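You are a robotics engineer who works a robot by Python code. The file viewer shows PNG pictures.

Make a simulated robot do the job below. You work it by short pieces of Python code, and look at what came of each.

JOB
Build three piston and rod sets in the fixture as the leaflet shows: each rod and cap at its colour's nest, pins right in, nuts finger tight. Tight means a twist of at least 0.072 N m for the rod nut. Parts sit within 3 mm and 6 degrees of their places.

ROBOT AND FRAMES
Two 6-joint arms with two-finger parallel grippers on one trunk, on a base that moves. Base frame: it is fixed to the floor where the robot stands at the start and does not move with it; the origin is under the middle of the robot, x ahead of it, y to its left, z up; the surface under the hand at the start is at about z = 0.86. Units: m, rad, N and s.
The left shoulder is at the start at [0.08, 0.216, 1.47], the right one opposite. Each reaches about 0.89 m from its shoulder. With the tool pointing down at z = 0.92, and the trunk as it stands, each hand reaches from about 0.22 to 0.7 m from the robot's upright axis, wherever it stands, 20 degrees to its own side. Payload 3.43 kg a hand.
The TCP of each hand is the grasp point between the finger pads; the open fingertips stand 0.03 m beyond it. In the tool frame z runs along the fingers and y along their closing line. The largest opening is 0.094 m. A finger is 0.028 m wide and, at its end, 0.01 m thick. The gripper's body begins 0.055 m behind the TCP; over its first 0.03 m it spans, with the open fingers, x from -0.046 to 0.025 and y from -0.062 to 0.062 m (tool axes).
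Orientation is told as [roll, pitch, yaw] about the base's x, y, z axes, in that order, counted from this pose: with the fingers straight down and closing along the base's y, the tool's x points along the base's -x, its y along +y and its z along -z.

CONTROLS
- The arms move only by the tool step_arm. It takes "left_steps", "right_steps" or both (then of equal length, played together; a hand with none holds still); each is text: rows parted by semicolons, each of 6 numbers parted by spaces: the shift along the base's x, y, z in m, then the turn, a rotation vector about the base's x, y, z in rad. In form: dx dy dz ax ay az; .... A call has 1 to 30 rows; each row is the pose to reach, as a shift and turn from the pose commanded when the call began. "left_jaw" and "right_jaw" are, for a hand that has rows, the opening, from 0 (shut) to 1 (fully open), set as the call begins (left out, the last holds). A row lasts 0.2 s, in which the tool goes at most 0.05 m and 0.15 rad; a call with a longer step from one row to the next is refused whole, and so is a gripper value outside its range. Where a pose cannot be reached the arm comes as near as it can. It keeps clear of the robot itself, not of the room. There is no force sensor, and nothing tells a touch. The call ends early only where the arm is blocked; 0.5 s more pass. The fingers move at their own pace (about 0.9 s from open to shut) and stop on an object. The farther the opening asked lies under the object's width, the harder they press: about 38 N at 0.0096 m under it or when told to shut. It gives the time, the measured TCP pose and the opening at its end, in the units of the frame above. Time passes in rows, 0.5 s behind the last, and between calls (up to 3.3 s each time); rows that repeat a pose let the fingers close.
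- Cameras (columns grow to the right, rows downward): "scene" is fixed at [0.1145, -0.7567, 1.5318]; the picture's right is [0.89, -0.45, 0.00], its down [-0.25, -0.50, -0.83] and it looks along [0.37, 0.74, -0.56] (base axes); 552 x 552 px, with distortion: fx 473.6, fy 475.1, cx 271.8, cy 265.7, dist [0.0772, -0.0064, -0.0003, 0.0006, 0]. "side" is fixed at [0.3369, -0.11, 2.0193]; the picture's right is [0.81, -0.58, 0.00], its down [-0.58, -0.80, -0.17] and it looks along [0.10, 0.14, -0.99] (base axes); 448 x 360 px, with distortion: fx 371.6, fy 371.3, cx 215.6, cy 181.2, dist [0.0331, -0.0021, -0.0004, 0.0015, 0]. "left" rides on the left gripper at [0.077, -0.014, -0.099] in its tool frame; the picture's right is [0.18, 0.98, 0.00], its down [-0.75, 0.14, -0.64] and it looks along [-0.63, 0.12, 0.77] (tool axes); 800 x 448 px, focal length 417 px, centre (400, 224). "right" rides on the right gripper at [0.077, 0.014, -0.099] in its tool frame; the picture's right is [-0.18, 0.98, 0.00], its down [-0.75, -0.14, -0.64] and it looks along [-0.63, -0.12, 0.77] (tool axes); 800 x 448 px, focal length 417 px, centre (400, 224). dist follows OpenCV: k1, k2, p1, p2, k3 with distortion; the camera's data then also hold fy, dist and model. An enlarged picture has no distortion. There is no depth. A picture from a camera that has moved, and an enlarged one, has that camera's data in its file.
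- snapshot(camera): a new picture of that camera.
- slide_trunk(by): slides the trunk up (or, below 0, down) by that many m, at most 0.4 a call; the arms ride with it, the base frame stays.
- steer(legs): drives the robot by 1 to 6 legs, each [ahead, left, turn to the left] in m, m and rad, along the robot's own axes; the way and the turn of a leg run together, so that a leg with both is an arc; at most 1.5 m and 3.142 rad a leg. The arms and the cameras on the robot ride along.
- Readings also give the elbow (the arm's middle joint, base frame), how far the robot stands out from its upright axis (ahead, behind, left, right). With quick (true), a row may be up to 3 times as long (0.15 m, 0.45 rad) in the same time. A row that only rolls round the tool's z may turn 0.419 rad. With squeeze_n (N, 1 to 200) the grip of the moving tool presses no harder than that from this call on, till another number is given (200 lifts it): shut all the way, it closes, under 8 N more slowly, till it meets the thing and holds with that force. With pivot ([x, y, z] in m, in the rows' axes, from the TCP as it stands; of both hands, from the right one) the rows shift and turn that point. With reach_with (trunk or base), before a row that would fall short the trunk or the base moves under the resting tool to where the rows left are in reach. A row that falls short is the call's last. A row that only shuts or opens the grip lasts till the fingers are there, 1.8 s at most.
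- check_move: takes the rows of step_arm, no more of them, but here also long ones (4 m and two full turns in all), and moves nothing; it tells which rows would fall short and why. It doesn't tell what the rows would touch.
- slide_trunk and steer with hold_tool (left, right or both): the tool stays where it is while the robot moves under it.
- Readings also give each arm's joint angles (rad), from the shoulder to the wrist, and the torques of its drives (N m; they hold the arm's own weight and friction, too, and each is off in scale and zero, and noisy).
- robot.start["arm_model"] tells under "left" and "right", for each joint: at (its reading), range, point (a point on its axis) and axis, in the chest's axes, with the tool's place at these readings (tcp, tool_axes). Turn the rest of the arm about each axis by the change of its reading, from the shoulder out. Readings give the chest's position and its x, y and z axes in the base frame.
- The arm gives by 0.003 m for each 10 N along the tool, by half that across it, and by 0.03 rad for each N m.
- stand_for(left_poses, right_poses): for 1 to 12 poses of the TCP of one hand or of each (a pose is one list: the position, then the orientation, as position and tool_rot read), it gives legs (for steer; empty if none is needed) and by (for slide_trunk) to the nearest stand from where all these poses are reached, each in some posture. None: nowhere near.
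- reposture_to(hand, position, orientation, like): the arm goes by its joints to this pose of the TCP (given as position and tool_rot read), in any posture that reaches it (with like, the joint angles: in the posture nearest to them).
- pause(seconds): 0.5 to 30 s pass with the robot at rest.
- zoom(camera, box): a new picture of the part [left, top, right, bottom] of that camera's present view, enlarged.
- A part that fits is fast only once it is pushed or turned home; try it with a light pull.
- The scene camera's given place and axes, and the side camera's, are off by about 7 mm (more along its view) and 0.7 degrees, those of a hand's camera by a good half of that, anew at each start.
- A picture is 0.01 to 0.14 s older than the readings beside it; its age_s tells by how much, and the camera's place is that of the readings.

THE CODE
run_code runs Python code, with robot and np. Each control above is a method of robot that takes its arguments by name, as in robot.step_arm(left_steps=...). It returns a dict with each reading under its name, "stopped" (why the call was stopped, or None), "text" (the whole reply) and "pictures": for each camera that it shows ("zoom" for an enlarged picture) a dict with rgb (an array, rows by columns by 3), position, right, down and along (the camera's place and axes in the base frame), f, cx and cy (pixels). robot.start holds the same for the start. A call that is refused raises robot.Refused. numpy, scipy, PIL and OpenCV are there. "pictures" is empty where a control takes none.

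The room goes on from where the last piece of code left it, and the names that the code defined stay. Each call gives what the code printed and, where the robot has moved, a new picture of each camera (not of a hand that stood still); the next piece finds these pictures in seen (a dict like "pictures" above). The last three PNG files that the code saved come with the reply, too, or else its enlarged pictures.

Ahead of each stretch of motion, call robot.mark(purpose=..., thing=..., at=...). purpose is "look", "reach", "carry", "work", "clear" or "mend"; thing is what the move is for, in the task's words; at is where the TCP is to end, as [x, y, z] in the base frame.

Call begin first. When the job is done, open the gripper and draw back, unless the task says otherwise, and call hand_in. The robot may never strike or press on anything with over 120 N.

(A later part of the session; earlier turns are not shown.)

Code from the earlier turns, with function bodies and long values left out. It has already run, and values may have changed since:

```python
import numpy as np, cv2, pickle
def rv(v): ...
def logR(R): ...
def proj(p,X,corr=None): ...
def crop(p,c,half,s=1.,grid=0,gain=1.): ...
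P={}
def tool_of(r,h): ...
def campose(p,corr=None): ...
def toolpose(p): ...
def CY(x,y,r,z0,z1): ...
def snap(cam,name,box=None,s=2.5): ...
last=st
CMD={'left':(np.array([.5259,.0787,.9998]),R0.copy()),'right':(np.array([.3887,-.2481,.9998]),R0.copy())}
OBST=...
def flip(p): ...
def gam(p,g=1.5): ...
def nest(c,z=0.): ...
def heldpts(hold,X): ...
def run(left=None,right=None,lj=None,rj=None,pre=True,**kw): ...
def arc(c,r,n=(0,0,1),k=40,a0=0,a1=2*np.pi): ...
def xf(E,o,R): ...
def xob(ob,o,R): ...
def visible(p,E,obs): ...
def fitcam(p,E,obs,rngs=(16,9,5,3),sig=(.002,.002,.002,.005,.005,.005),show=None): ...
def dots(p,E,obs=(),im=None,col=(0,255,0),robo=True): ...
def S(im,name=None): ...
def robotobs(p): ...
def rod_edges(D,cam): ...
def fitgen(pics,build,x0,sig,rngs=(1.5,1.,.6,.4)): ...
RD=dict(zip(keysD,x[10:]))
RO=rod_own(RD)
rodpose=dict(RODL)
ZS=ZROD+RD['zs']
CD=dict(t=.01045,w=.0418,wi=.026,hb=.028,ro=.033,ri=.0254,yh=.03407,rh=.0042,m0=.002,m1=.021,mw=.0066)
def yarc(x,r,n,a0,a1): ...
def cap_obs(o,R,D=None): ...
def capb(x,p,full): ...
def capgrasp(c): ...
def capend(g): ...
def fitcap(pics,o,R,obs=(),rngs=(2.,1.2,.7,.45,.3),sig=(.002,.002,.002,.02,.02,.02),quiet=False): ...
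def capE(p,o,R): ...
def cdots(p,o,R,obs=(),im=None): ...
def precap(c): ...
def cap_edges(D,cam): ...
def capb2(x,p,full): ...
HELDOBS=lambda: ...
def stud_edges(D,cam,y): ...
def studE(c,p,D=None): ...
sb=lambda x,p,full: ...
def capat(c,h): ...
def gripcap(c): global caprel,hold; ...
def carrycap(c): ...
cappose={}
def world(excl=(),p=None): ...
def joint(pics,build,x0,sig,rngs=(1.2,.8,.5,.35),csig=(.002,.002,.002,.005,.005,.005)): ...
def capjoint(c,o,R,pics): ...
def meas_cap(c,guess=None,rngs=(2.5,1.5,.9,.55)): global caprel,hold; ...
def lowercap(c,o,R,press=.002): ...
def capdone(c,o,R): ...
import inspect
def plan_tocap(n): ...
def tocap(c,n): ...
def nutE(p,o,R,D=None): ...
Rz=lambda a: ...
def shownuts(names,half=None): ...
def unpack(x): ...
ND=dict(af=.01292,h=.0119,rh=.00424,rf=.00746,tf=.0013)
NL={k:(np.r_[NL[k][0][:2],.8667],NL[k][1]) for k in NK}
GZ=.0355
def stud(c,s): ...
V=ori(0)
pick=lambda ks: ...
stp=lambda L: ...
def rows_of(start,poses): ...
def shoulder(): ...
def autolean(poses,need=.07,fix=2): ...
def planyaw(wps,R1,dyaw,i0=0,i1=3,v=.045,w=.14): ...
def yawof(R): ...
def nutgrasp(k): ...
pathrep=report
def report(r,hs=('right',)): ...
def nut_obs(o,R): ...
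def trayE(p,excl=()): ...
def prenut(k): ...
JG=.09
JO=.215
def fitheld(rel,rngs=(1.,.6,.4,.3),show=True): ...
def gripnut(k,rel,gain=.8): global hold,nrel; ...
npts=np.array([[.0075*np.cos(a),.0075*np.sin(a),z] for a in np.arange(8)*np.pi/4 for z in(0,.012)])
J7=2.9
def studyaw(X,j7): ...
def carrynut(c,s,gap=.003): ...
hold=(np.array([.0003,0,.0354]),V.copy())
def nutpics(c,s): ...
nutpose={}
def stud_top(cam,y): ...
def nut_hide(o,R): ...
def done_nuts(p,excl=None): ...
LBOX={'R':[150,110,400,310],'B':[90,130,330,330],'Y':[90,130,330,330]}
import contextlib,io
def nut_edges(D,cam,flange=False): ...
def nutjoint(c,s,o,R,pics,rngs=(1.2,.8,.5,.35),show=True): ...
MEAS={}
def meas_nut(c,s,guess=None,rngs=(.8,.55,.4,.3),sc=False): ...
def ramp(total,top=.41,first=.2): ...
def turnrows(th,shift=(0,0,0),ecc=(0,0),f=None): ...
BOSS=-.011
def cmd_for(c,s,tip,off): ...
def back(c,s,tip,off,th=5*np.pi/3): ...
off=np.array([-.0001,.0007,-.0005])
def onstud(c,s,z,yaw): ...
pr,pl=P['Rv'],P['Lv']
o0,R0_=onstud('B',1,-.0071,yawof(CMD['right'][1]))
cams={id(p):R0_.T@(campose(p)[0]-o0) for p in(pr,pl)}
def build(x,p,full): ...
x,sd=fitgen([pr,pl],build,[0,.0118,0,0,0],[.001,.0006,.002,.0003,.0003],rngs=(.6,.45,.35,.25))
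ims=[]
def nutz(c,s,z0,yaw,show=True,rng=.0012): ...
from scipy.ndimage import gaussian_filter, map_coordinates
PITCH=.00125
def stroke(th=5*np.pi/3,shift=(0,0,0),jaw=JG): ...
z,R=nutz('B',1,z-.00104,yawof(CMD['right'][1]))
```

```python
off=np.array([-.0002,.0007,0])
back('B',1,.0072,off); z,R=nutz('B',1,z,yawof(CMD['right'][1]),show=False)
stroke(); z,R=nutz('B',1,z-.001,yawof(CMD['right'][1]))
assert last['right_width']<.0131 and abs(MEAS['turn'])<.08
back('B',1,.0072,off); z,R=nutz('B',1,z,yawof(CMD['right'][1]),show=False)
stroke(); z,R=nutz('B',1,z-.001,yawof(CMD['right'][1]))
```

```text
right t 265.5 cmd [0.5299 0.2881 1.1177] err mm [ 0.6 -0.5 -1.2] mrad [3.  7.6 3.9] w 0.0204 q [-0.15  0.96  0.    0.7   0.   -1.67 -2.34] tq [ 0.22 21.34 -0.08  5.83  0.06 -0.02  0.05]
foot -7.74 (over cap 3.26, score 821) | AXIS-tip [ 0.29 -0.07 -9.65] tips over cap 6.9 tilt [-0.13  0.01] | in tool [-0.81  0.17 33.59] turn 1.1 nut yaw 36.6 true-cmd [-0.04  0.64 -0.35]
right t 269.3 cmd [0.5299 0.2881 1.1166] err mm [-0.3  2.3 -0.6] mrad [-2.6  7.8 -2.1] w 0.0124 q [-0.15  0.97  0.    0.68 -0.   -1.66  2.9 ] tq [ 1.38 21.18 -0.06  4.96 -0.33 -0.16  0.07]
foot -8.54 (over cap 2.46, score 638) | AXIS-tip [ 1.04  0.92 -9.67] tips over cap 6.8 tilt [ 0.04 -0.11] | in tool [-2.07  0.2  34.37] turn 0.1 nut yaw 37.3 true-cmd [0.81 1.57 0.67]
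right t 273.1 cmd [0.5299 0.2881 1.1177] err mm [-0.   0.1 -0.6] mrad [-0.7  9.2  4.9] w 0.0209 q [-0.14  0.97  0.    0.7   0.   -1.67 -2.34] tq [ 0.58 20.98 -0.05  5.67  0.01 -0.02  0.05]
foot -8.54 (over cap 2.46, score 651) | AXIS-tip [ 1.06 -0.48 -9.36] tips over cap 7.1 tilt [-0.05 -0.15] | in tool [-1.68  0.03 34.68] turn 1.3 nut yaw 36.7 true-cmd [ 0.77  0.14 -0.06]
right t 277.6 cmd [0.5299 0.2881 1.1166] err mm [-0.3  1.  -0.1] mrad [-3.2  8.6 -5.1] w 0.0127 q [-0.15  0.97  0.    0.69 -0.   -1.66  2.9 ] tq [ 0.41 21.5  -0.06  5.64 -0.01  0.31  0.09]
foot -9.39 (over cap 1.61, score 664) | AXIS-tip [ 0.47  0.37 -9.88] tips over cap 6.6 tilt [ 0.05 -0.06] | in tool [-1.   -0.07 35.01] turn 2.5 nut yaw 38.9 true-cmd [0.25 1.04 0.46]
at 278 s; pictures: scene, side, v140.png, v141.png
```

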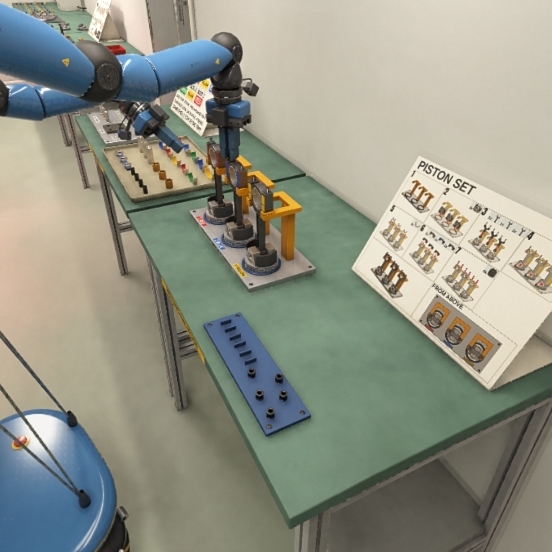

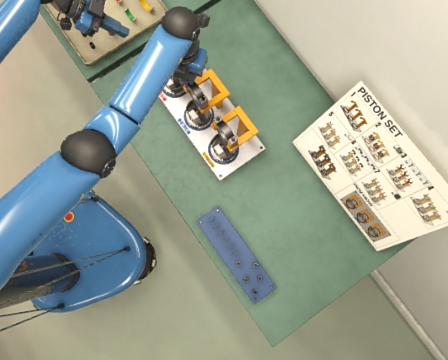

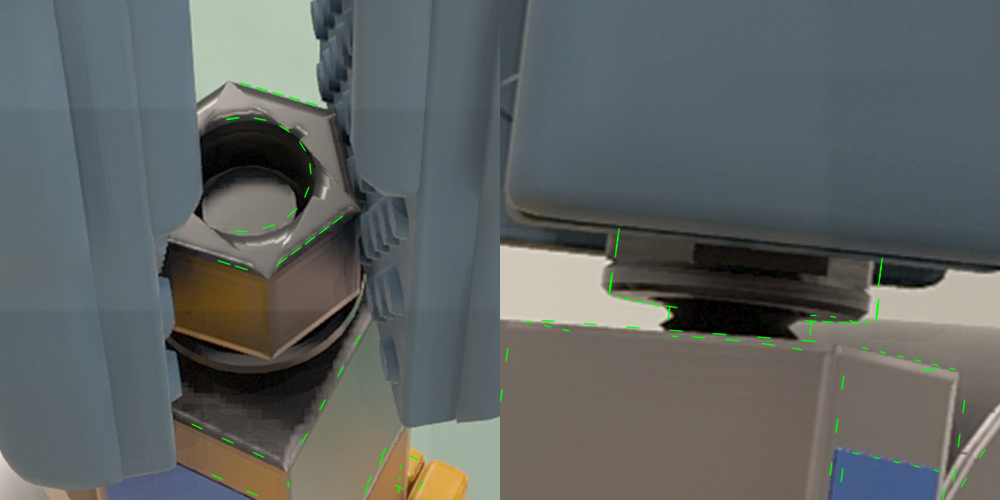

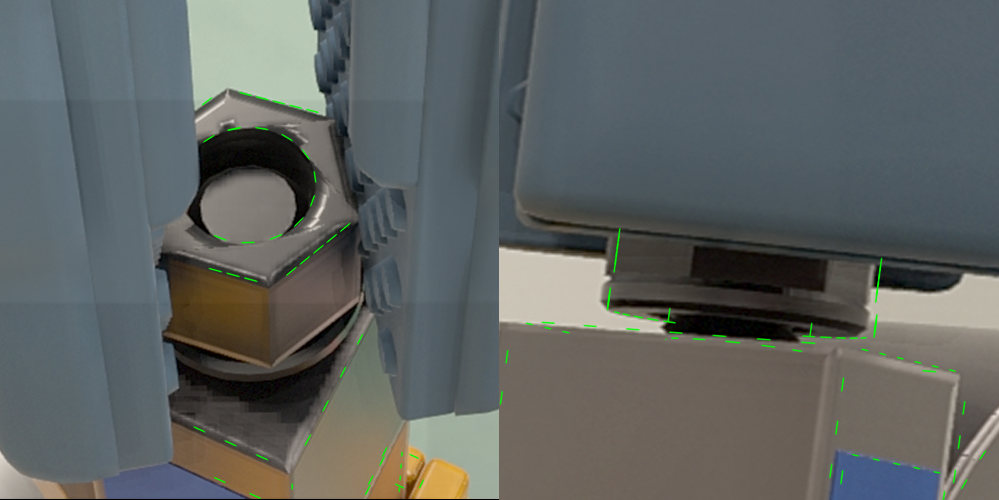

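```python
PITCH=.001
off=np.array([.0003,.0005,0])
back('B',1,.0068,off); z,R=nutz('B',1,z,yawof(CMD['right'][1]),show=False)
stroke(); z,R=nutz('B',1,z-.00083,yawof(CMD['right'][1]),rng=.0005)
```

```text
right t 281.4 cmd [0.5294 0.2883 1.1173] err mm [ 0.1 -0.3 -0.2] mrad [ 3.3 10.7  0.9] w 0.0207 q [-0.14  0.96  0.    0.7   0.   -1.67 -2.34] tq [ 0.16 21.46 -0.05  5.57 -0.06  0.03  0.09]
foot -9.39 (over cap 1.61, score 647) | AXIS-tip [-0.19 -0.66 -9.52] tips over cap 7.0 tilt [-0.03 -0.18] | in tool [-0.6  -0.61 35.37] turn 0.9 nut yaw 36.7 true-cmd [ 0.05 -0.26  0.18]
right t 285.3 cmd [0.5294 0.2883 1.1164] err mm [-1.  -0.2 -0.6] mrad [-4.  13.  -0.1] w 0.0125 q [-0.15  0.96  0.    0.69  0.   -1.67  2.9 ] tq [ 0.54 23.22  0.01  6.17 -0.19  0.5   0.06]
foot -10.07 (over cap 0.93, score 427) | AXIS-tip [ -0.21  -0.34 -10.41] tips over cap 6.1 tilt [ 0.29 -0.02] | in tool [ 0.12 -0.24 35.16] turn 2.4 nut yaw 39.1 true-cmd [0.22 0.15 0.12]
at 285 s; pictures: scene, side, v142.png
```

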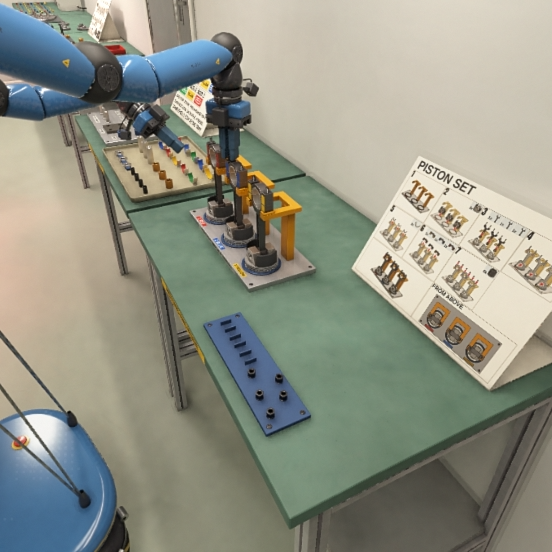

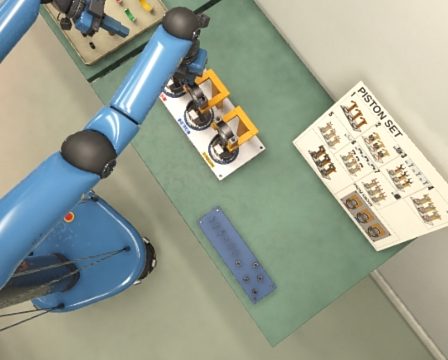

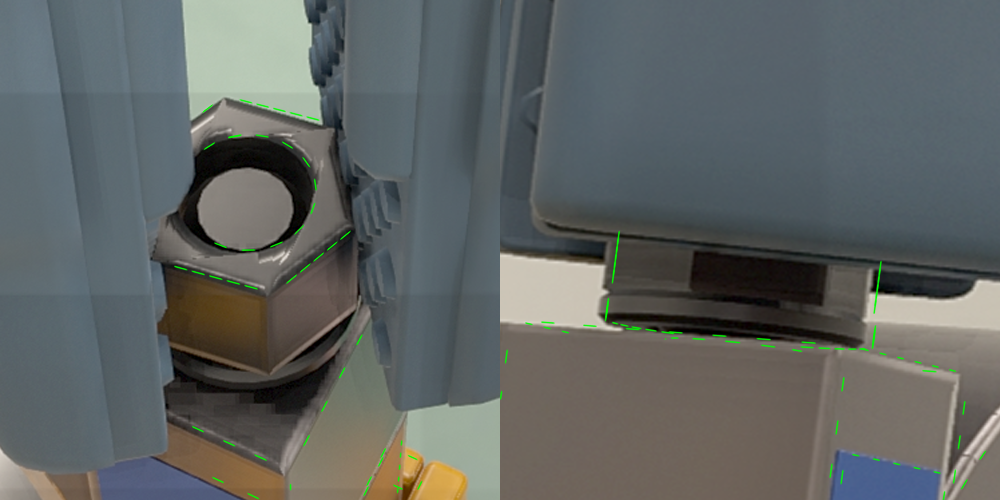

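```python
def refit_rod(c,pics,s):
    ro,Rr=rodpose[c]; co,Rc=cappose[c]; cen=np.array([0,0,.15]); c0=ro+Rr@cen; crel=(Rr.T@(co-ro),Rr.T@Rc); Ew={};Er={}
    for p in pics:
        cam=campose(p)[0]; Ew[id(p)]=world(['rod'+c,'cap'+c],p)[0]; cr=Rr.T@(cam-ro); e=rod_edges(RD,cr); e=e[e[:,2]<.1485]
        Er[id(p)]=np.vstack([e,xf(cap_edges(CD,Rc.T@(cam-co)),*crel)])
    O0=world(['rod'+c,'cap'+c])[1]+done_nuts(p,(c,s))[1]+nut_hide(*onstud(c,s,-.009,0))
    def pose(x): Q=rv(x[3:6])@Rr; return c0+x[:3]-Q@cen,Q
    def build(x,p,full): a=pose(x); return np.vstack([Ew[id(p)],xf(Er[id(p)],*a)]),(O0+[xob(q,*a) for q in RO]+cap_obs(a[0]+a[1]@crel[0],a[1]@crel[1]) if full else [])
    x,sd,ce=joint(pics,build,np.zeros(6),[.0007,.0007,.0002,.002,.003,.01],rngs=(1.2,.7,.4))
    ro,Rr=rodpose[c]=pose(x); cappose[c]=(ro+Rr@crel[0],Rr@crel[1])
    return 'rod %s %s'%((1000*(ro+Rr@[0,0,RD['zs']]-nest(c,ZS))).round(1),np.degrees(logR(Rr)).round(2))
def nutz(c,s,z0,yaw,show=True,rng=.0006):
    "height of the nut's foot (from the stud's tip) by the left camera; its turn and place in the tool by the right one"
    pl=snap('left','Lv',LBOX[c],6); pr=snap('right','Rv',[180,0,660,260],4); t,Rt=CMD['right']; pr['err']=np.r_[t-tool_of(last,'right')[0],0,0,0]*.7
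    o,R=onstud(c,s,z0,yaw)
    for p,rg in((pl,(20,12,8,5,3)),(pr,(24,16,10,6,4))):
        WE,WO=world(p=p); dn=done_nuts(p,(c,s))
        with contextlib.redirect_stdout(io.StringIO()): fitcam(p,WE,WO+nut_hide(o,R)+dn[1],rngs=rg)
    msg=refit_rod(c,[pr,pl],s); o,R=onstud(c,s,z0,yaw)
    tt,RR=toolpose(pr); X=stud(c,s); Rr=rodpose[c][1]; WO=world()[1]+dn[1]
    E=nut_edges(ND,R.T@(campose(pr)[0]-o)); b=lambda x,p,full:(xf(E,o+[x[0],x[1],0],R@Rz(20*x[2])),nut_hide(o+[x[0],x[1],0],R@Rz(20*x[2])) if full else [])
    xr,_=fitgen([pr],b,np.zeros(3),[.001,.001,.01],rngs=(1.6,1.,.6,.4,.3)); R=R@Rz(20*xr[2]); ot=o+[xr[0],xr[1],0]
    g=gaussian_filter(pl['rgb'].astype(np.float32).mean(2),.8); cam=campose(pl)[0]; az=np.arctan2(*(cam-X)[[1,0]]); zs=z0+np.arange(-rng,rng+1e-9,.000025)
    samp=lambda W:map_coordinates(g,(proj(pl,W)-.5)[:,::-1].T,order=1); ring=lambda a:np.c_[ND['rf']*np.cos(a),ND['rf']*np.sin(a),0*a]
    far=ring(az+np.pi+np.r_[np.linspace(-1.25,-.68,8),np.linspace(.68,1.25,8)]); near=ring(az+np.linspace(-1.1,1.1,40))+[0,0,ZFL]
    def scan(rim):
        ok=visible(pl,np.c_[X+Rr@[0,0,z0]+rim,np.tile([0,0,1.],(len(rim),1))],WO)
        if ok.sum()<3: return z0,0
        sc=[np.clip(samp(X+Rr@[0,0,z]+rim[ok]-[0,0,.00015])-samp(X+Rr@[0,0,z]+rim[ok]+[0,0,.00015]),-60,60).mean() for z in zs]; return zs[np.argmax(sc)],max(sc)
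    (zf,sf),(zn,sn)=scan(far),scan(near); z=zf if z0>-.0096 and sf>25 else zn
    o=X+Rr@[0,0,z]; top=ot+[0,0,ND['h']]; cr=campose(pr)[0]; top=cr+(top-cr)*(o[2]+ND['h']-cr[2])/(top[2]-cr[2])
    MEAS.update(z=z,axis=Rr.T@(tt+RR[:,2]*GZ-X),rel=RR.T@(top-[0,0,ND['h']]-tt),turn=(yawof(R@V)-yawof(RR)+np.pi/6)%(np.pi/3)-np.pi/6,off=tt-t,tilt=-(Rr.T@RR)[:2,2],yaw=yawof(R@V))
    print('foot far %.2f (%d) near %.2f (%d)'%(1000*zf,sf,1000*zn,sn),'| AXIS',(1000*MEAS['axis'][:2]).round(2),'tips over cap %.1f'%(1000*(MEAS['axis'][2]+.0055-BOSS)),'| in tool',(1000*MEAS['rel']).round(2),'turn %.1f'%np.degrees(MEAS['turn']),'nut yaw %.1f'%(np.degrees(yawof(R@V)-logR(Rr)[2])%60),'true-cmd',(1000*MEAS['off']).round(2),(1000*logR(RR@Rt.T)).round(0),msg)
    if show:
        ims=[]
        for p,oo in((pr,ot),(pl,o)):
            q=flip(gam(p,1.6)); k=abs(p['f'])*1e-3/np.linalg.norm(o-campose(p)[0]); hf=int(15*k); WE,_=world(p=p)
            E=np.vstack([WE,nutE(p,oo,R)]+([xf(arc([0,0,ZFL],ND['rf']*1.01,(0,0,1),24),o,R)] if p is pl else []))
            ims.append(dots(crop(q,proj(q,X+[0,0,-.005]),(hf,hf),250/hf),E,WO+nut_hide(oo,R))[:500,:500])
        h=max(i.shape[0] for i in ims); S(np.hstack([np.pad(i,((0,h-i.shape[0]),(0,0),(0,0))) for i in ims]))
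    return z,R
ZFL=.0013
back('B',1,.0068,np.array([.0002,.0003,0])); z,R=nutz('B',1,-.0102,yawof(CMD['right'][1]))
stroke(np.radians(220)); z,R=nutz('B',1,-.0108,yawof(CMD['right'][1]))
```

```text
right t 289.3 cmd [0.5295 0.2885 1.1173] err mm [-0.   1.1 -1.6] mrad [-0.3  2.5  3.9] w 0.0209 q [-0.15  0.96  0.    0.71 -0.   -1.67 -2.34] tq [-0.03 21.38 -0.06  5.62 -0.09  0.    0.08]
foot far -10.13 (39) near -10.25 (8) | AXIS [ 0.27 -0.  ] tips over cap 6.4 | in tool [-0.86  0.17 35.67] turn 0.1 nut yaw 37.0 true-cmd [ 0.59  0.19 -0.24] [-1. -3.  2.] rod [ 0.2 -0.3  0. ] [ 0.07 -0.15 -0.24]
right t 292.6 cmd [0.5295 0.2885 1.1166] err mm [-0.4  0.2  0.1] mrad [-8.4  1.7 -3.4] w 0.0124 q [-0.15  0.96  0.    0.7  -0.01 -1.66  1.51] tq [ 0.66 21.29 -0.03  5.23  0.11  0.37  0.07]
foot far -10.70 (48) near -11.00 (10) | AXIS [0.27 0.22] tips over cap 6.5 | in tool [-0.18 -0.07 36.53] turn 1.1 nut yaw 58.3 true-cmd [0.84 0.79 0.6 ] [-5.  3.  5.] rod [ 0.2 -0.   0.1] [ 0.18 -0.04 -0.29]
at 293 s; pictures: scene, right, side, v143.png, v144.png
```

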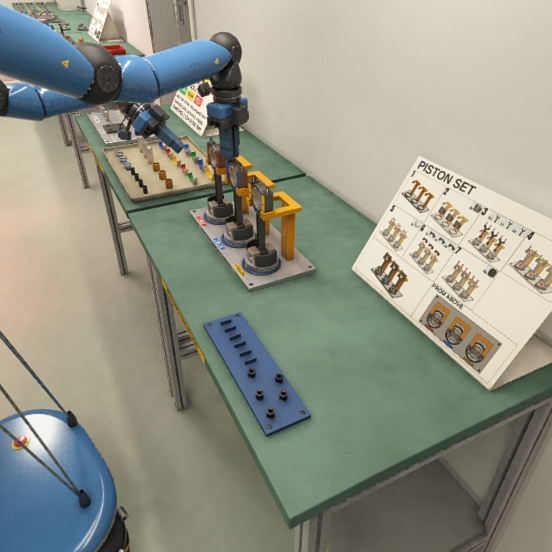

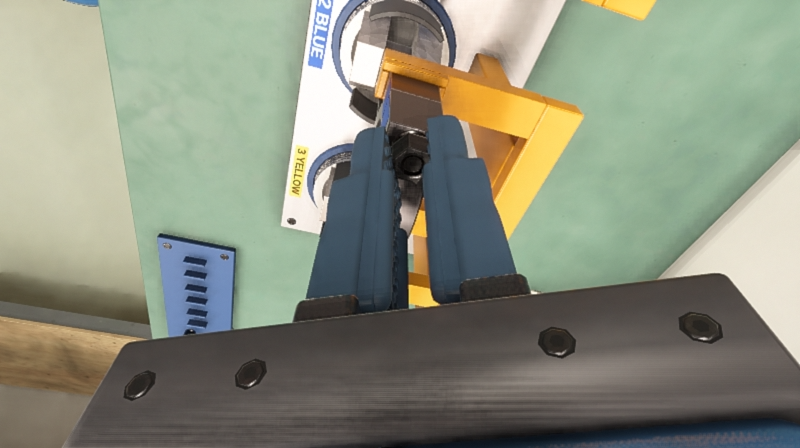

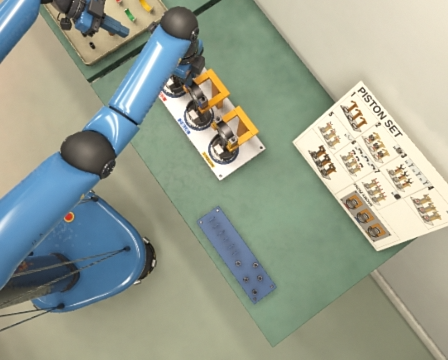

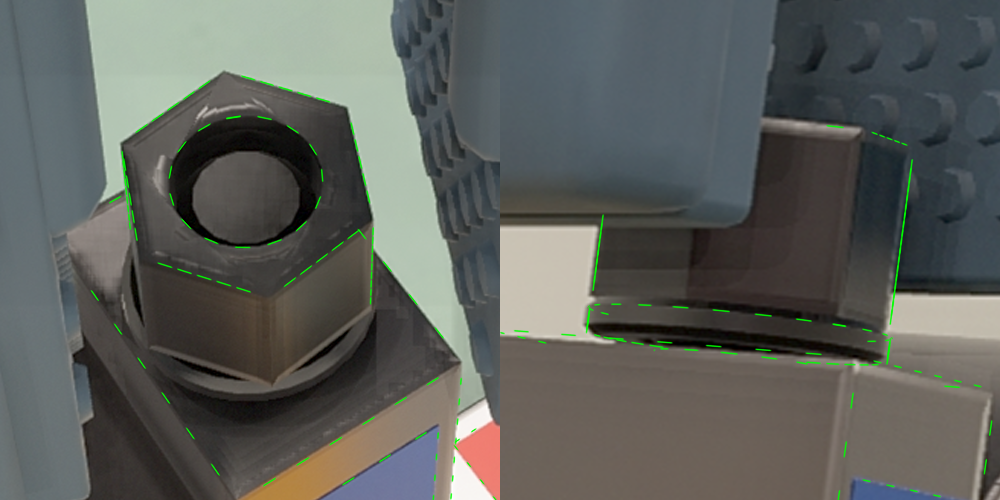

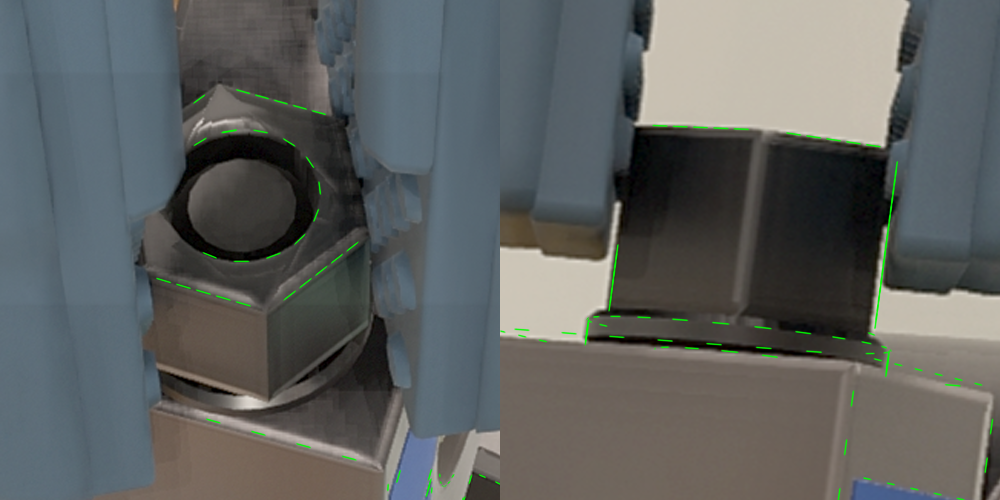

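```python
def more(deg,n=None):
    th=np.radians(deg); run(right=turnrows(th,f=ramp(th,.2,.2))); print('q7',last['right_joint angles'][6],'tq7',last['right_joint torques'][6],'w',last['right_width'])
more(40); z,R=nutz('B',1,-.0109,yawof(CMD['right'][1]))
```

```text
right t 293.7 cmd [0.5295 0.2885 1.1166] err mm [-0.7  0.  -0. ] mrad [-4.1  7.3  0.8] w 0.0124 q [-0.15  0.96  0.    0.7  -0.   -1.66  2.2 ] tq [ 0.47 21.34 -0.07  5.44 -0.07  0.14  0.07]
q7 2.201 tq7 0.07 w 0.0124
foot far -10.90 (0) near -11.13 (12) | AXIS [-0.32  0.24] tips over cap 6.3 | in tool [-0.67 -0.37 36.43] turn 8.2 nut yaw 25.8 true-cmd [0.26 0.58 0.43] [ 0.  2. 11.] rod [ 0.2 -0.   0.1] [ 0.21 -0.18 -0.38]
at 294 s; pictures: scene, right, side, v145.png
```

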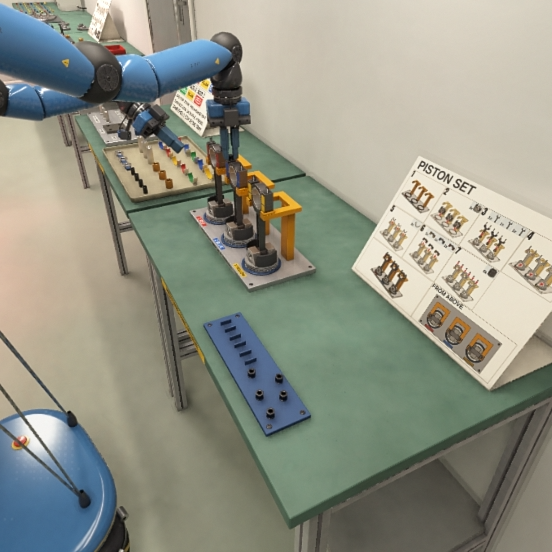

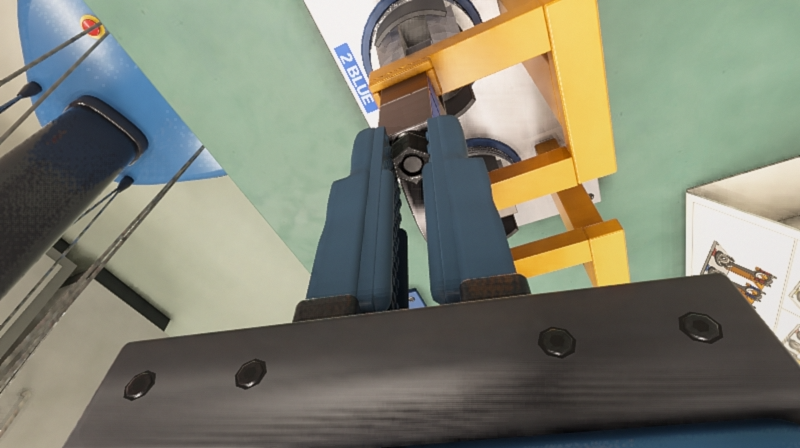

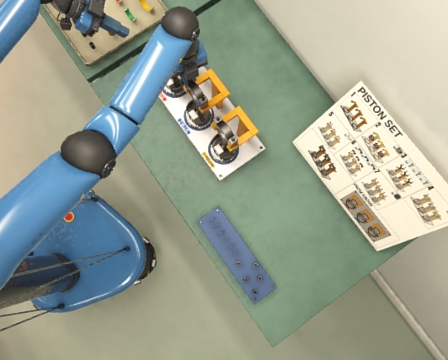

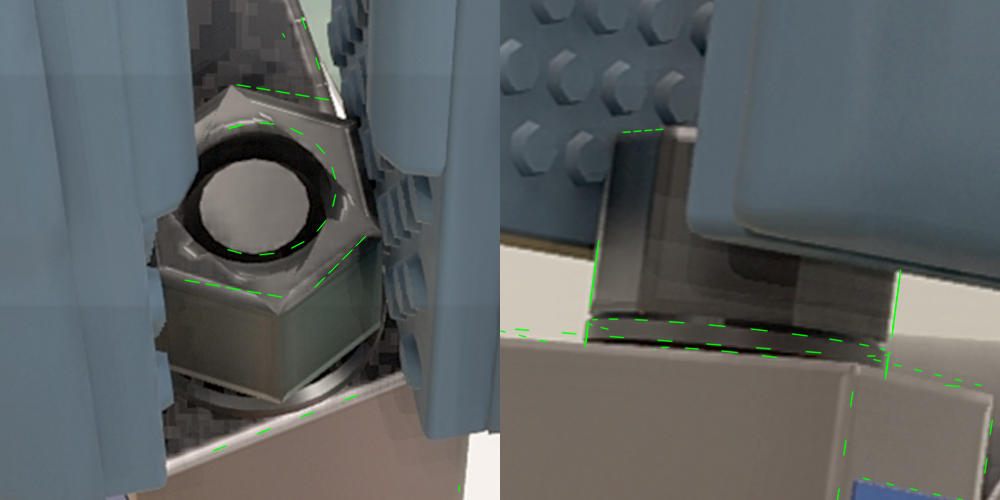

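```python
def nutscan(pr,o,R,yaws=np.arange(-30,30,2.),rng=.0014):
    "best sideways shift and turn of the nut's top in the hand's picture"
    g=gaussian_filter(np.log(pr['rgb'].astype(np.float32).mean(2)+12),1.); gy,gx=np.gradient(g); best_=(-1,)
    k=abs(pr['f'])/np.linalg.norm(o-campose(pr)[0]); RO_=robotobs(pr)
    def at(yaws,c,d):
        best_=(-1,); sh=np.array([[c[0]+a,c[1]+b,0] for a in d for b in d]); top=o+[0,0,ND['h']]; du=proj(pr,top+sh)-proj(pr,top)
        for y in yaws:
            R_=R@Rz(np.radians(y)); E=nutE(pr,o,R_); E=E[E[:,2]>o[2]+ND['h']-.0003]; E=E[visible(pr,E+np.r_[c,0,0,0,0],RO_)]; uv=proj(pr,E[:,:3]); T=proj(pr,E[:,:3]+1e-4*E[:,3:])-uv; N=T[:,::-1]*[1,-1]/np.linalg.norm(T,axis=1)[:,None]
            U=(uv[None]+du[:,None]-.5).reshape(-1,2)[:,::-1].T; s=np.abs(map_coordinates(gx,U,order=1).reshape(len(sh),-1)*N[:,0]+map_coordinates(gy,U,order=1).reshape(len(sh),-1)*N[:,1])
            s=np.sqrt(np.minimum(s,.15)).mean(1); i=s.argmax()
            if s[i]>best_[0]: best_=(s[i],y,sh[i,:2])
        return best_
    b=at(yaws,np.zeros(2),np.arange(-rng,rng+1e-9,.0001)); b=at(b[1]+np.arange(-2,2.1,.5),b[2],np.arange(-.00015,.000151,.00005))
    return np.r_[b[2],np.radians(b[1])/20]
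src=inspect.getsource(nutz)
old="xr,_=fitgen([pr],b,np.zeros(3),[.001,.001,.01],rngs=(1.6,1.,.6,.4,.3));"; assert old in src
NUTZ_SRC=src.replace(old,"xr=nutscan(pr,o,R);"); exec(NUTZ_SRC)
z,R=nutz('B',1,-.0109,yawof(CMD['right'][1]),show=False)
more(40); z,R=nutz('B',1,-.011,yawof(CMD['right'][1]))
```

```text
foot far -10.90 (0) near -11.13 (12) | AXIS [-0.32  0.24] tips over cap 6.3 | in tool [-0.34 -0.06 36.42] turn 8.4 nut yaw 26.0 true-cmd [0.25 0.59 0.43] [ 0.  2. 11.] rod [ 0.2 -0.   0.1] [ 0.21 -0.2  -0.39]
right t 294.8 cmd [0.5295 0.2885 1.1166] err mm [-0.5  0.6 -0.2] mrad [-4.4  5.2  1.9] w 0.0134 q [-0.15  0.96  0.    0.7  -0.   -1.66  2.9 ] tq [ 0.43 20.99  0.    5.62 -0.18  0.1   0.2 ]
q7 2.899 tq7 0.2 w 0.0134
foot far -11.00 (0) near -11.10 (5) | AXIS [-0.03  0.37] tips over cap 6.3 | in tool [-0.78 -0.03 36.38] turn 9.6 nut yaw 47.8 true-cmd [0.53 0.7  0.35] [ 1.  2. 16.] rod [-0.1 -0.   0.1] [ 0.19 -0.02 -0.71]
at 295 s; pictures: scene, right, side, v146.png
```

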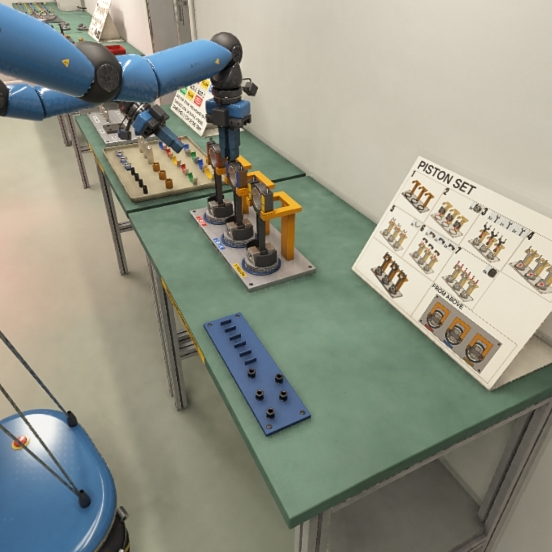

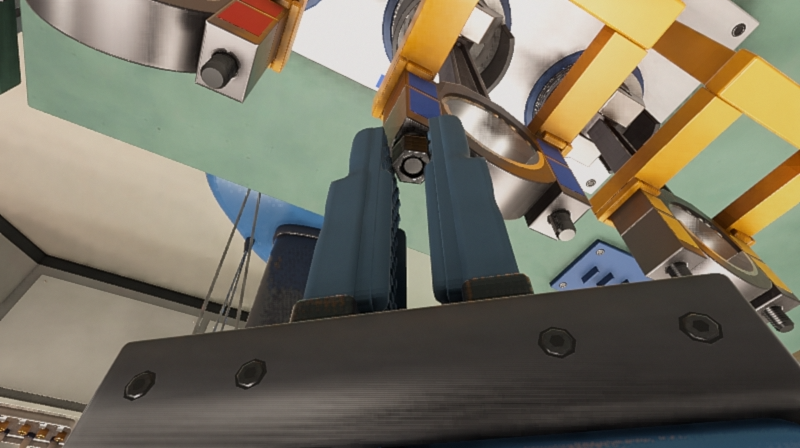

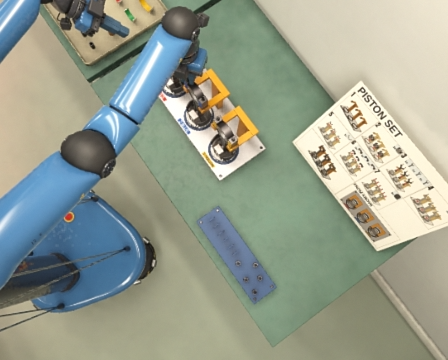

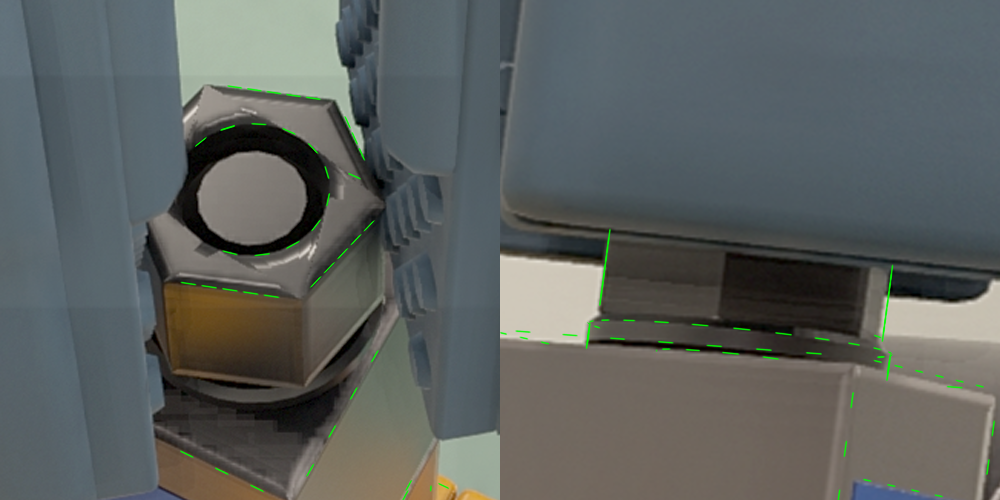

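```python
JT=.045
t,Rt=CMD['right']; run(right=[(t,Rt)]+turnrows(.075,f=[1.]),rj=JT); print('q7',last['right_joint angles'][6],'tq7',last['right_joint torques'][6],'w',last['right_width'])
z,R=nutz('B',1,-.0111,yawof(CMD['right'][1]))
```

```text
right t 295.9 cmd [0.5295 0.2885 1.1166] err mm [-0.5  0.6 -0.2] mrad [-3.4  6.1  8.9] w 0.0131 q [-0.15  0.97  0.    0.69 -0.   -1.66  2.97] tq [ 0.41 21.72 -0.06  5.23 -0.06  0.29  0.3 ]
q7 2.967 tq7 0.3 w 0.0131
foot far -11.10 (0) near -11.08 (3) | AXIS [0.02 0.3 ] tips over cap 6.1 | in tool [-0.74 -0.07 36.2 ] turn 10.9 nut yaw 44.5 true-cmd [0.55 0.85 0.13] [-1.  2. 10.] rod [-0.1  0.1  0. ] [ 0.13  0.01 -0.69]
at 296 s; pictures: scene, right, side, v147.png
```

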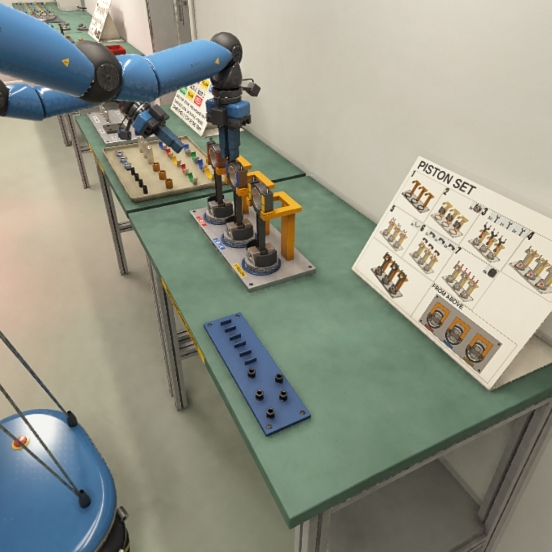

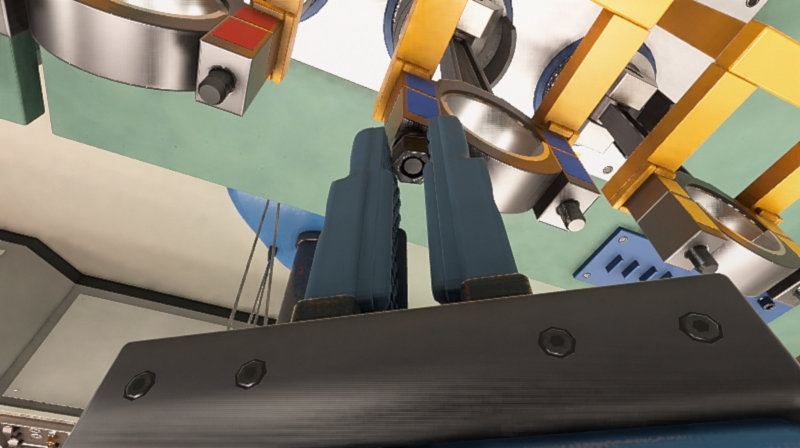

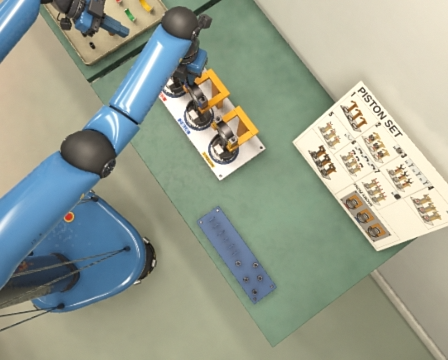

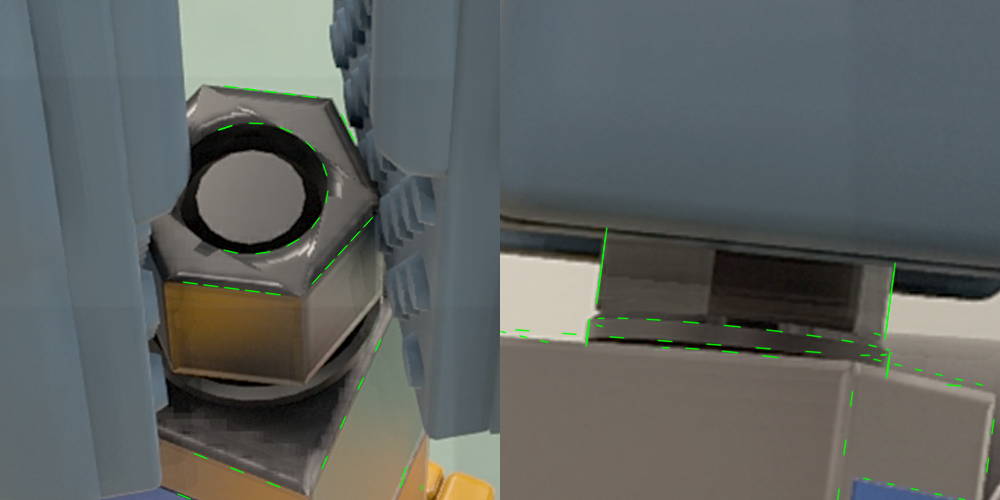

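```python
def nutdone(c,s,z,R):
    nutpose[(c,s)]=(stud(c,s)+[0,0,z],R); o=nutpose[(c,s)][0]; OBST['set'+c+str(s)]=CY(*o[:2],.0076,o[2],o[2]+.012)
def j7yaw():
    "the tool's yaw, unwrapped by the last joint"
    y=yawof(CMD['right'][1]); y0=studyaw(CMD['right'][0],last['right_joint angles'][6]); return y+2*np.pi*np.round((y0-y)/2/np.pi)
BIAS=rv([0,.008,0])
def tonut(k,w=.24,dy=0):
    t,Rt=CMD['right']; g=nutgrasp(k); R1=BIAS@Rz(dy)@g[1]; gp=g[0]+[0,0,.0012]
    if t[1]<.1: wp=[(t+[0,0,.016],.012),(t+[-.02,-.045,.014],.035),([.455,-.08,1.04],)]
    else: wp=[(t+[0,0,.016],.012),(t+[-.035,-.02,.016],.03),([.465,t[1]-.10,1.09],)]+([([.43,max(-.07,t[1]-.28),1.02],)] if t[1]>.2 else [])
    wp+=[([gp[0]+.008,gp[1]+.045,.965],),(gp+[0,.002,.03],.025),(gp,.012)]
    pl_,Ls=planyaw(wp,R1,yawof(R1)-j7yaw(),i0=2,i1=3,w=w); pl_=[(t,Rt)]+pl_; pathrep(pl_,.024,lim=.010); print(Ls.round(2),len(pl_))
    return pl_,gp
nutdone('B',1,-.0111,R)
pl_,gp=tonut('n2')
for q in pl_: print(q[0].round(4),round(yawof(q[1]),2))
```

```text
21 rows; ik err 0.0000 margin 0.03 maxdq 0.28 q [ 0.76  0.38  0.    1.06 -0.   -1.45 -0.43] | finger-capAB 1.2@1, finger-nut2 4.1@20, finger-setB1 4.3@2, finger-rail2-1 4.9@20, finger-capB 6.0@1, finger-tray 6.3@21, finger-studLB 8.0@2
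[0.12 0.12 0.14 0.19 0.11 0.09 0.08 0.09 0.11 0.13 0.16 0.19 0.22 0.25 0.29 0.34 0.33 0.3  0.28 0.26 0.26]
max step 0.0444 0.187
every row is in reach
[0. 0. 0. 0. 0. 0. 0. 0. 0. 0. 0. 0. 0. 0. 0. 0. 0. 0. 0. 0.] 21
[0.5295 0.2885 1.1166] -2.58
[0.5295 0.2885 1.1198] -2.58
[0.5265 0.2867 1.1269] -2.58
[0.5124 0.2778 1.1315] -2.5
[0.4926 0.2549 1.1242] -2.35
[0.4771 0.2211 1.1074] -2.17
[0.4653 0.1827 1.0889] -1.98
[0.4561 0.1428 1.0722] -1.79
[0.4482 0.1021 1.0564] -1.61
[0.4403 0.0614 1.0406] -1.42
[0.4313 0.0209 1.025 ] -1.23
[ 0.4188 -0.0189  1.0103] -1.04
[ 0.4034 -0.0581  0.9964] -0.86
[ 0.3878 -0.0972  0.9825] -0.67
[ 0.374  -0.1333  0.9685] -0.48
[ 0.3657 -0.1605  0.9543] -0.3
[ 0.3621 -0.1789  0.9401] -0.15
[ 0.3603 -0.1886  0.927 ] -0.07
[ 0.3601 -0.1906  0.9151] -0.07
[ 0.3601 -0.1912  0.9065] -0.07
[ 0.3601 -0.1914  0.9034] -0.07
at 296 s; pictures: scene, side
```

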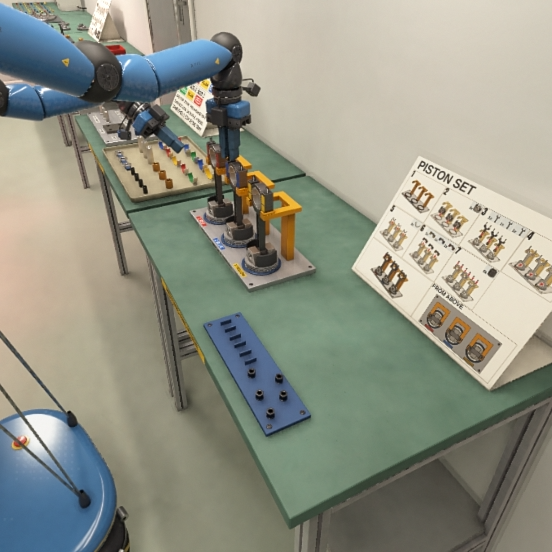

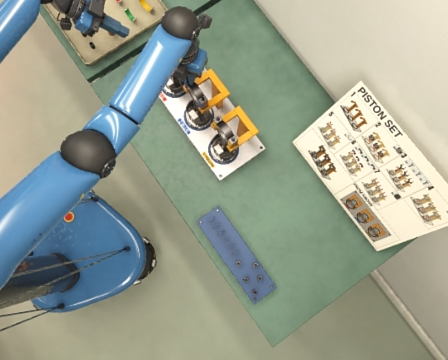

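```python
TONUT_SRC=inspect.getsource(tonut).replace('[0,0,.016],.012','[0,0,.019],.013').replace('-.02,.016]','-.02,.019]').replace('-.045,.014]','-.045,.017]'); exec(TONUT_SRC)
PRE_SRC=inspect.getsource(prenut).replace("nut_edges(ND,cams[j])","nut_edges(ND,cams[j],True)").replace("fx=.85,fy=.85","fx=.5,fy=.5"); exec(PRE_SRC)
ND['tf']=.00118
pl_,gp=tonut('n2')
robot.mark(purpose='reach',thing='rod nut',at=gp.tolist())
try:
    run(right=pl_,rj=.255); nrel=prenut('n2')
except robot.Refused as e: print('REFUSED',e)
```

```text
21 rows; ik err 0.0000 margin 0.03 maxdq 0.28 q [ 0.76  0.38  0.    1.06 -0.   -1.45 -0.43] | finger-capAB 1.2@1, finger-nut2 4.1@20, finger-setB1 4.3@2, finger-rail2-1 4.9@20, finger-capB 6.0@1, finger-tray 6.3@21, finger-studLB 7.9@2
[0.12 0.12 0.14 0.19 0.11 0.08 0.08 0.09 0.11 0.13 0.16 0.19 0.22 0.25 0.29 0.34 0.33 0.3  0.28 0.26 0.26]
max step 0.0447 0.187
every row is in reach
[0. 0. 0. 0. 0. 0. 0. 0. 0. 0. 0. 0. 0. 0. 0. 0. 0. 0. 0. 0.] 21
REFUSED row 6 steps farther than a row can; nothing moved
at 296 s; pictures: scene, side
```

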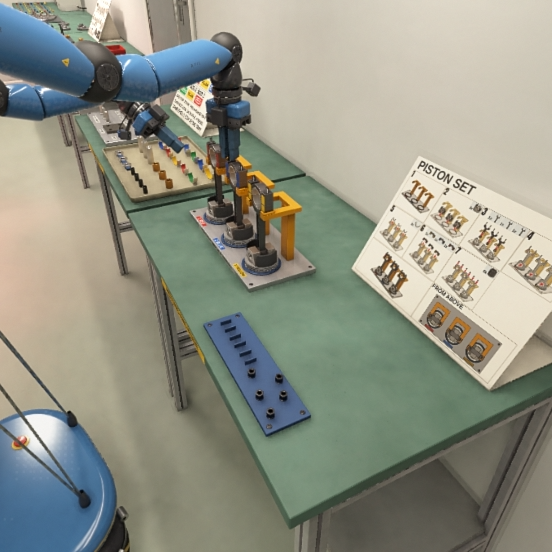

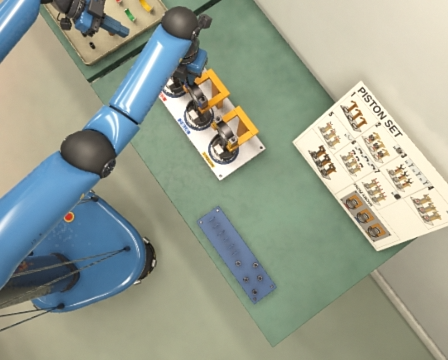

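```python
TONUT_SRC=TONUT_SRC.replace('w=.24','w=.147'); exec(TONUT_SRC)
pl_,gp=tonut('n2')
run(right=pl_,rj=.255); nrel=prenut('n2')
```

```text
25 rows; ik err 0.0000 margin 0.03 maxdq 0.21 q [ 0.76  0.38  0.    1.06 -0.   -1.45 -0.43] | finger-capAB 1.2@1, finger-nut2 4.1@24, finger-setB1 4.3@2, finger-rail2-1 4.9@24, finger-capB 6.0@1, finger-tray 6.3@25, finger-studLB 7.9@2
[0.12 0.12 0.14 0.19 0.11 0.09 0.08 0.08 0.09 0.1  0.11 0.13 0.15 0.17 0.19 0.21 0.24 0.26 0.3  0.34 0.33 0.3  0.28 0.26 0.26]
max step 0.0323 0.144
every row is in reach
[0. 0. 0. 0. 0. 0. 0. 0. 0. 0. 0. 0. 0. 0. 0. 0. 0. 0. 0. 0. 0. 0. 0. 0.] 25
right t 301.6 cmd [ 0.3601 -0.1914  0.9034] err mm [-2.  -1.5 -1.3] mrad [ 1.3 -4.1  1.8] w 0.0244 q [ 0.76  0.38  0.    1.07 -0.   -1.45 -0.44] tq [ 0.3  14.36 -0.01  5.41 -0.07  0.09  0.09]
nut moved [-0.02 -0.16] in tool [-1.01  0.39 34.91] turn [ 0.12 -0.14  0.3 ] true-cmd [-0.97 -0.41 -1.79] [-1.9 -5.3  0.1]
at 302 s; pictures: scene, right, side, v148.png
```

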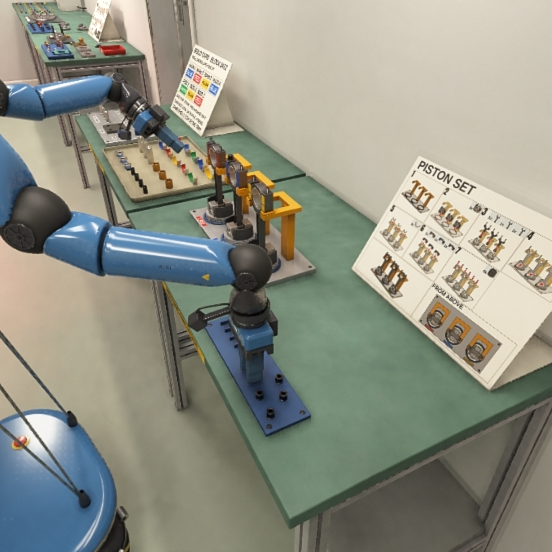

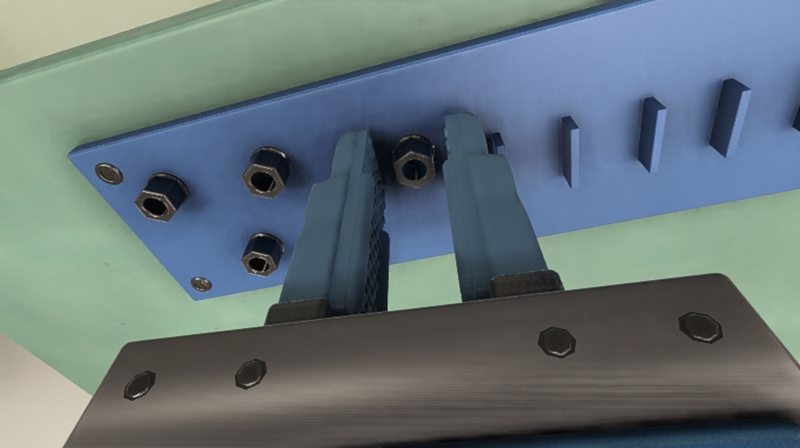

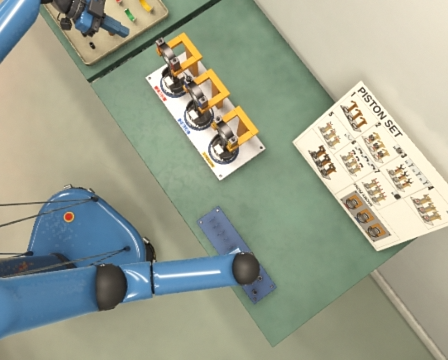

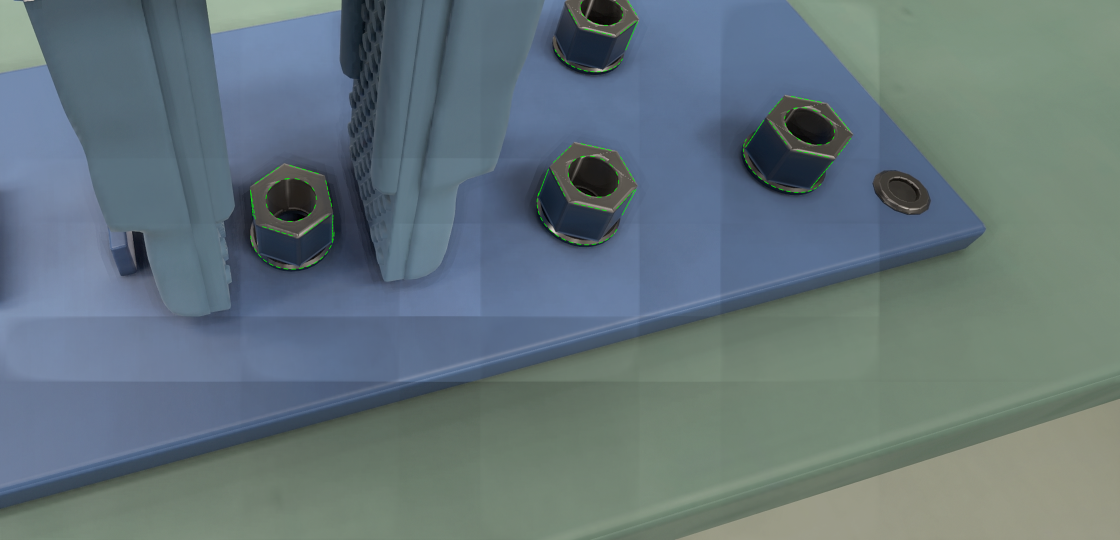

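```python
def gripnut(k,rel):
    global nrel,hold
    t,Rt=CMD['right']; run(right=[(t,Rt)],rj=JG); assert .012<last['right_width']<.0136
    pr=snap('right','Rh',[340,90,490,220],6); tt,RR=toolpose(pr); o=tt+RR@(rel[0]*[1,0,1]); R=RR@V; E=nut_edges(ND,R.T@(campose(pr)[0]-o))
    pose=lambda x:(o+RR@[x[0],x[1],0],R); build=lambda x,p,full:(xf(E,*pose(x)),nut_obs(*pose(x)) if full else [])
    x,sd=fitgen([pr],build,np.zeros(2),[.0006,.0004],rngs=(.9,.6,.4,.3)); nrel=(RR.T@(pose(x)[0]-tt),V.copy()); hold=nrel; print('held nut in tool',(1000*nrel[0]).round(2))
    S(cv2.resize(dots(flip(gam(pr,1.6)),*build(x,pr,True)),None,fx=.6,fy=.6)); NL.pop(k); OBST.pop('nut'+k[1])
def carrynut(c,s,gap=.0025,bias=(-.0004,-.0008,.0006)):
    t,Rt=CMD['right']; X=stud(c,s); yw=studyaw(X,-J7); R1=rv([0,-.002,0])@Rz(yw)@V; hv=X+[0,0,gap]-R1@hold[0]+bias; y=X[1]
    if y<.1: wp=[(t+[0,0,.04],.022),([.46,-.07,1.03],),(hv+[-.012,-.055,.006],.035),(hv+[-.001,-.008,.007],.014),(hv,.005)]
    else: wp=[(t+[0,0,.04],.022),([.44,max(-.08,y-.27),1.03],),(np.r_[.478,y-.075,hv[2]-.012],),(hv+[-.018,-.018,.008],.022),(hv+[-.002,-.002,.006],.012),(hv,.005)]
    pl_,Ls=planyaw(wp,R1,yw-yawof(Rt),i0=1,i1=2,w=.146); pathrep(pl_,.013,held=heldpts(hold,npts),lim=.015); print(Ls.round(2),len(pl_))
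    robot.mark(purpose='carry',thing='rod nut',at=(hv-[0,0,gap+.0057]).tolist()); return pl_
gripnut('n2',nrel); pl_=carrynut('B',-1)
```

```text
right t 302.3 cmd [ 0.3601 -0.1914  0.9034] err mm [-1.6 -1.4  0. ] mrad [ 1.3 -4.1  1.8] w 0.0126 q [ 0.76  0.38  0.    1.07 -0.   -1.45 -0.44] tq [ 0.37 14.22 -0.08  5.31 -0.01  0.03  0.06]
held nut in tool [-0.55  0.07 34.91]
27 rows; ik err 0.0000 margin 0.09 maxdq 0.13 q [-0.05  0.85  0.    0.96 -0.   -1.81 -2.9 ] | held-tray 3.3@1, held-studRB 3.9@27, finger-tray 8.2@1, finger-studRB 8.2@27, finger-rail2-1 10.5@1, held-table 10.6@1, held-capAB 12.8@27, held-capB 14.0@27, finger-capAB 14.1@27
[0.27 0.3  0.32 0.34 0.32 0.29 0.26 0.23 0.21 0.19 0.16 0.14 0.11 0.1  0.09 0.08 0.08 0.08 0.07 0.07 0.08 0.09 0.1  0.13 0.16 0.17 0.18]
max step 0.024 0.149
every row is in reach
[0.   0.   0.   0.   0.   0.   0.   0.   0.   0.   0.   0.   0.   0.01 0.03 0.05 0.07 0.08 0.09 0.09 0.08 0.06 0.03 0.01 0.   0.   0.  ] 27
at 302 s; pictures: scene, right, side, v149.png
```

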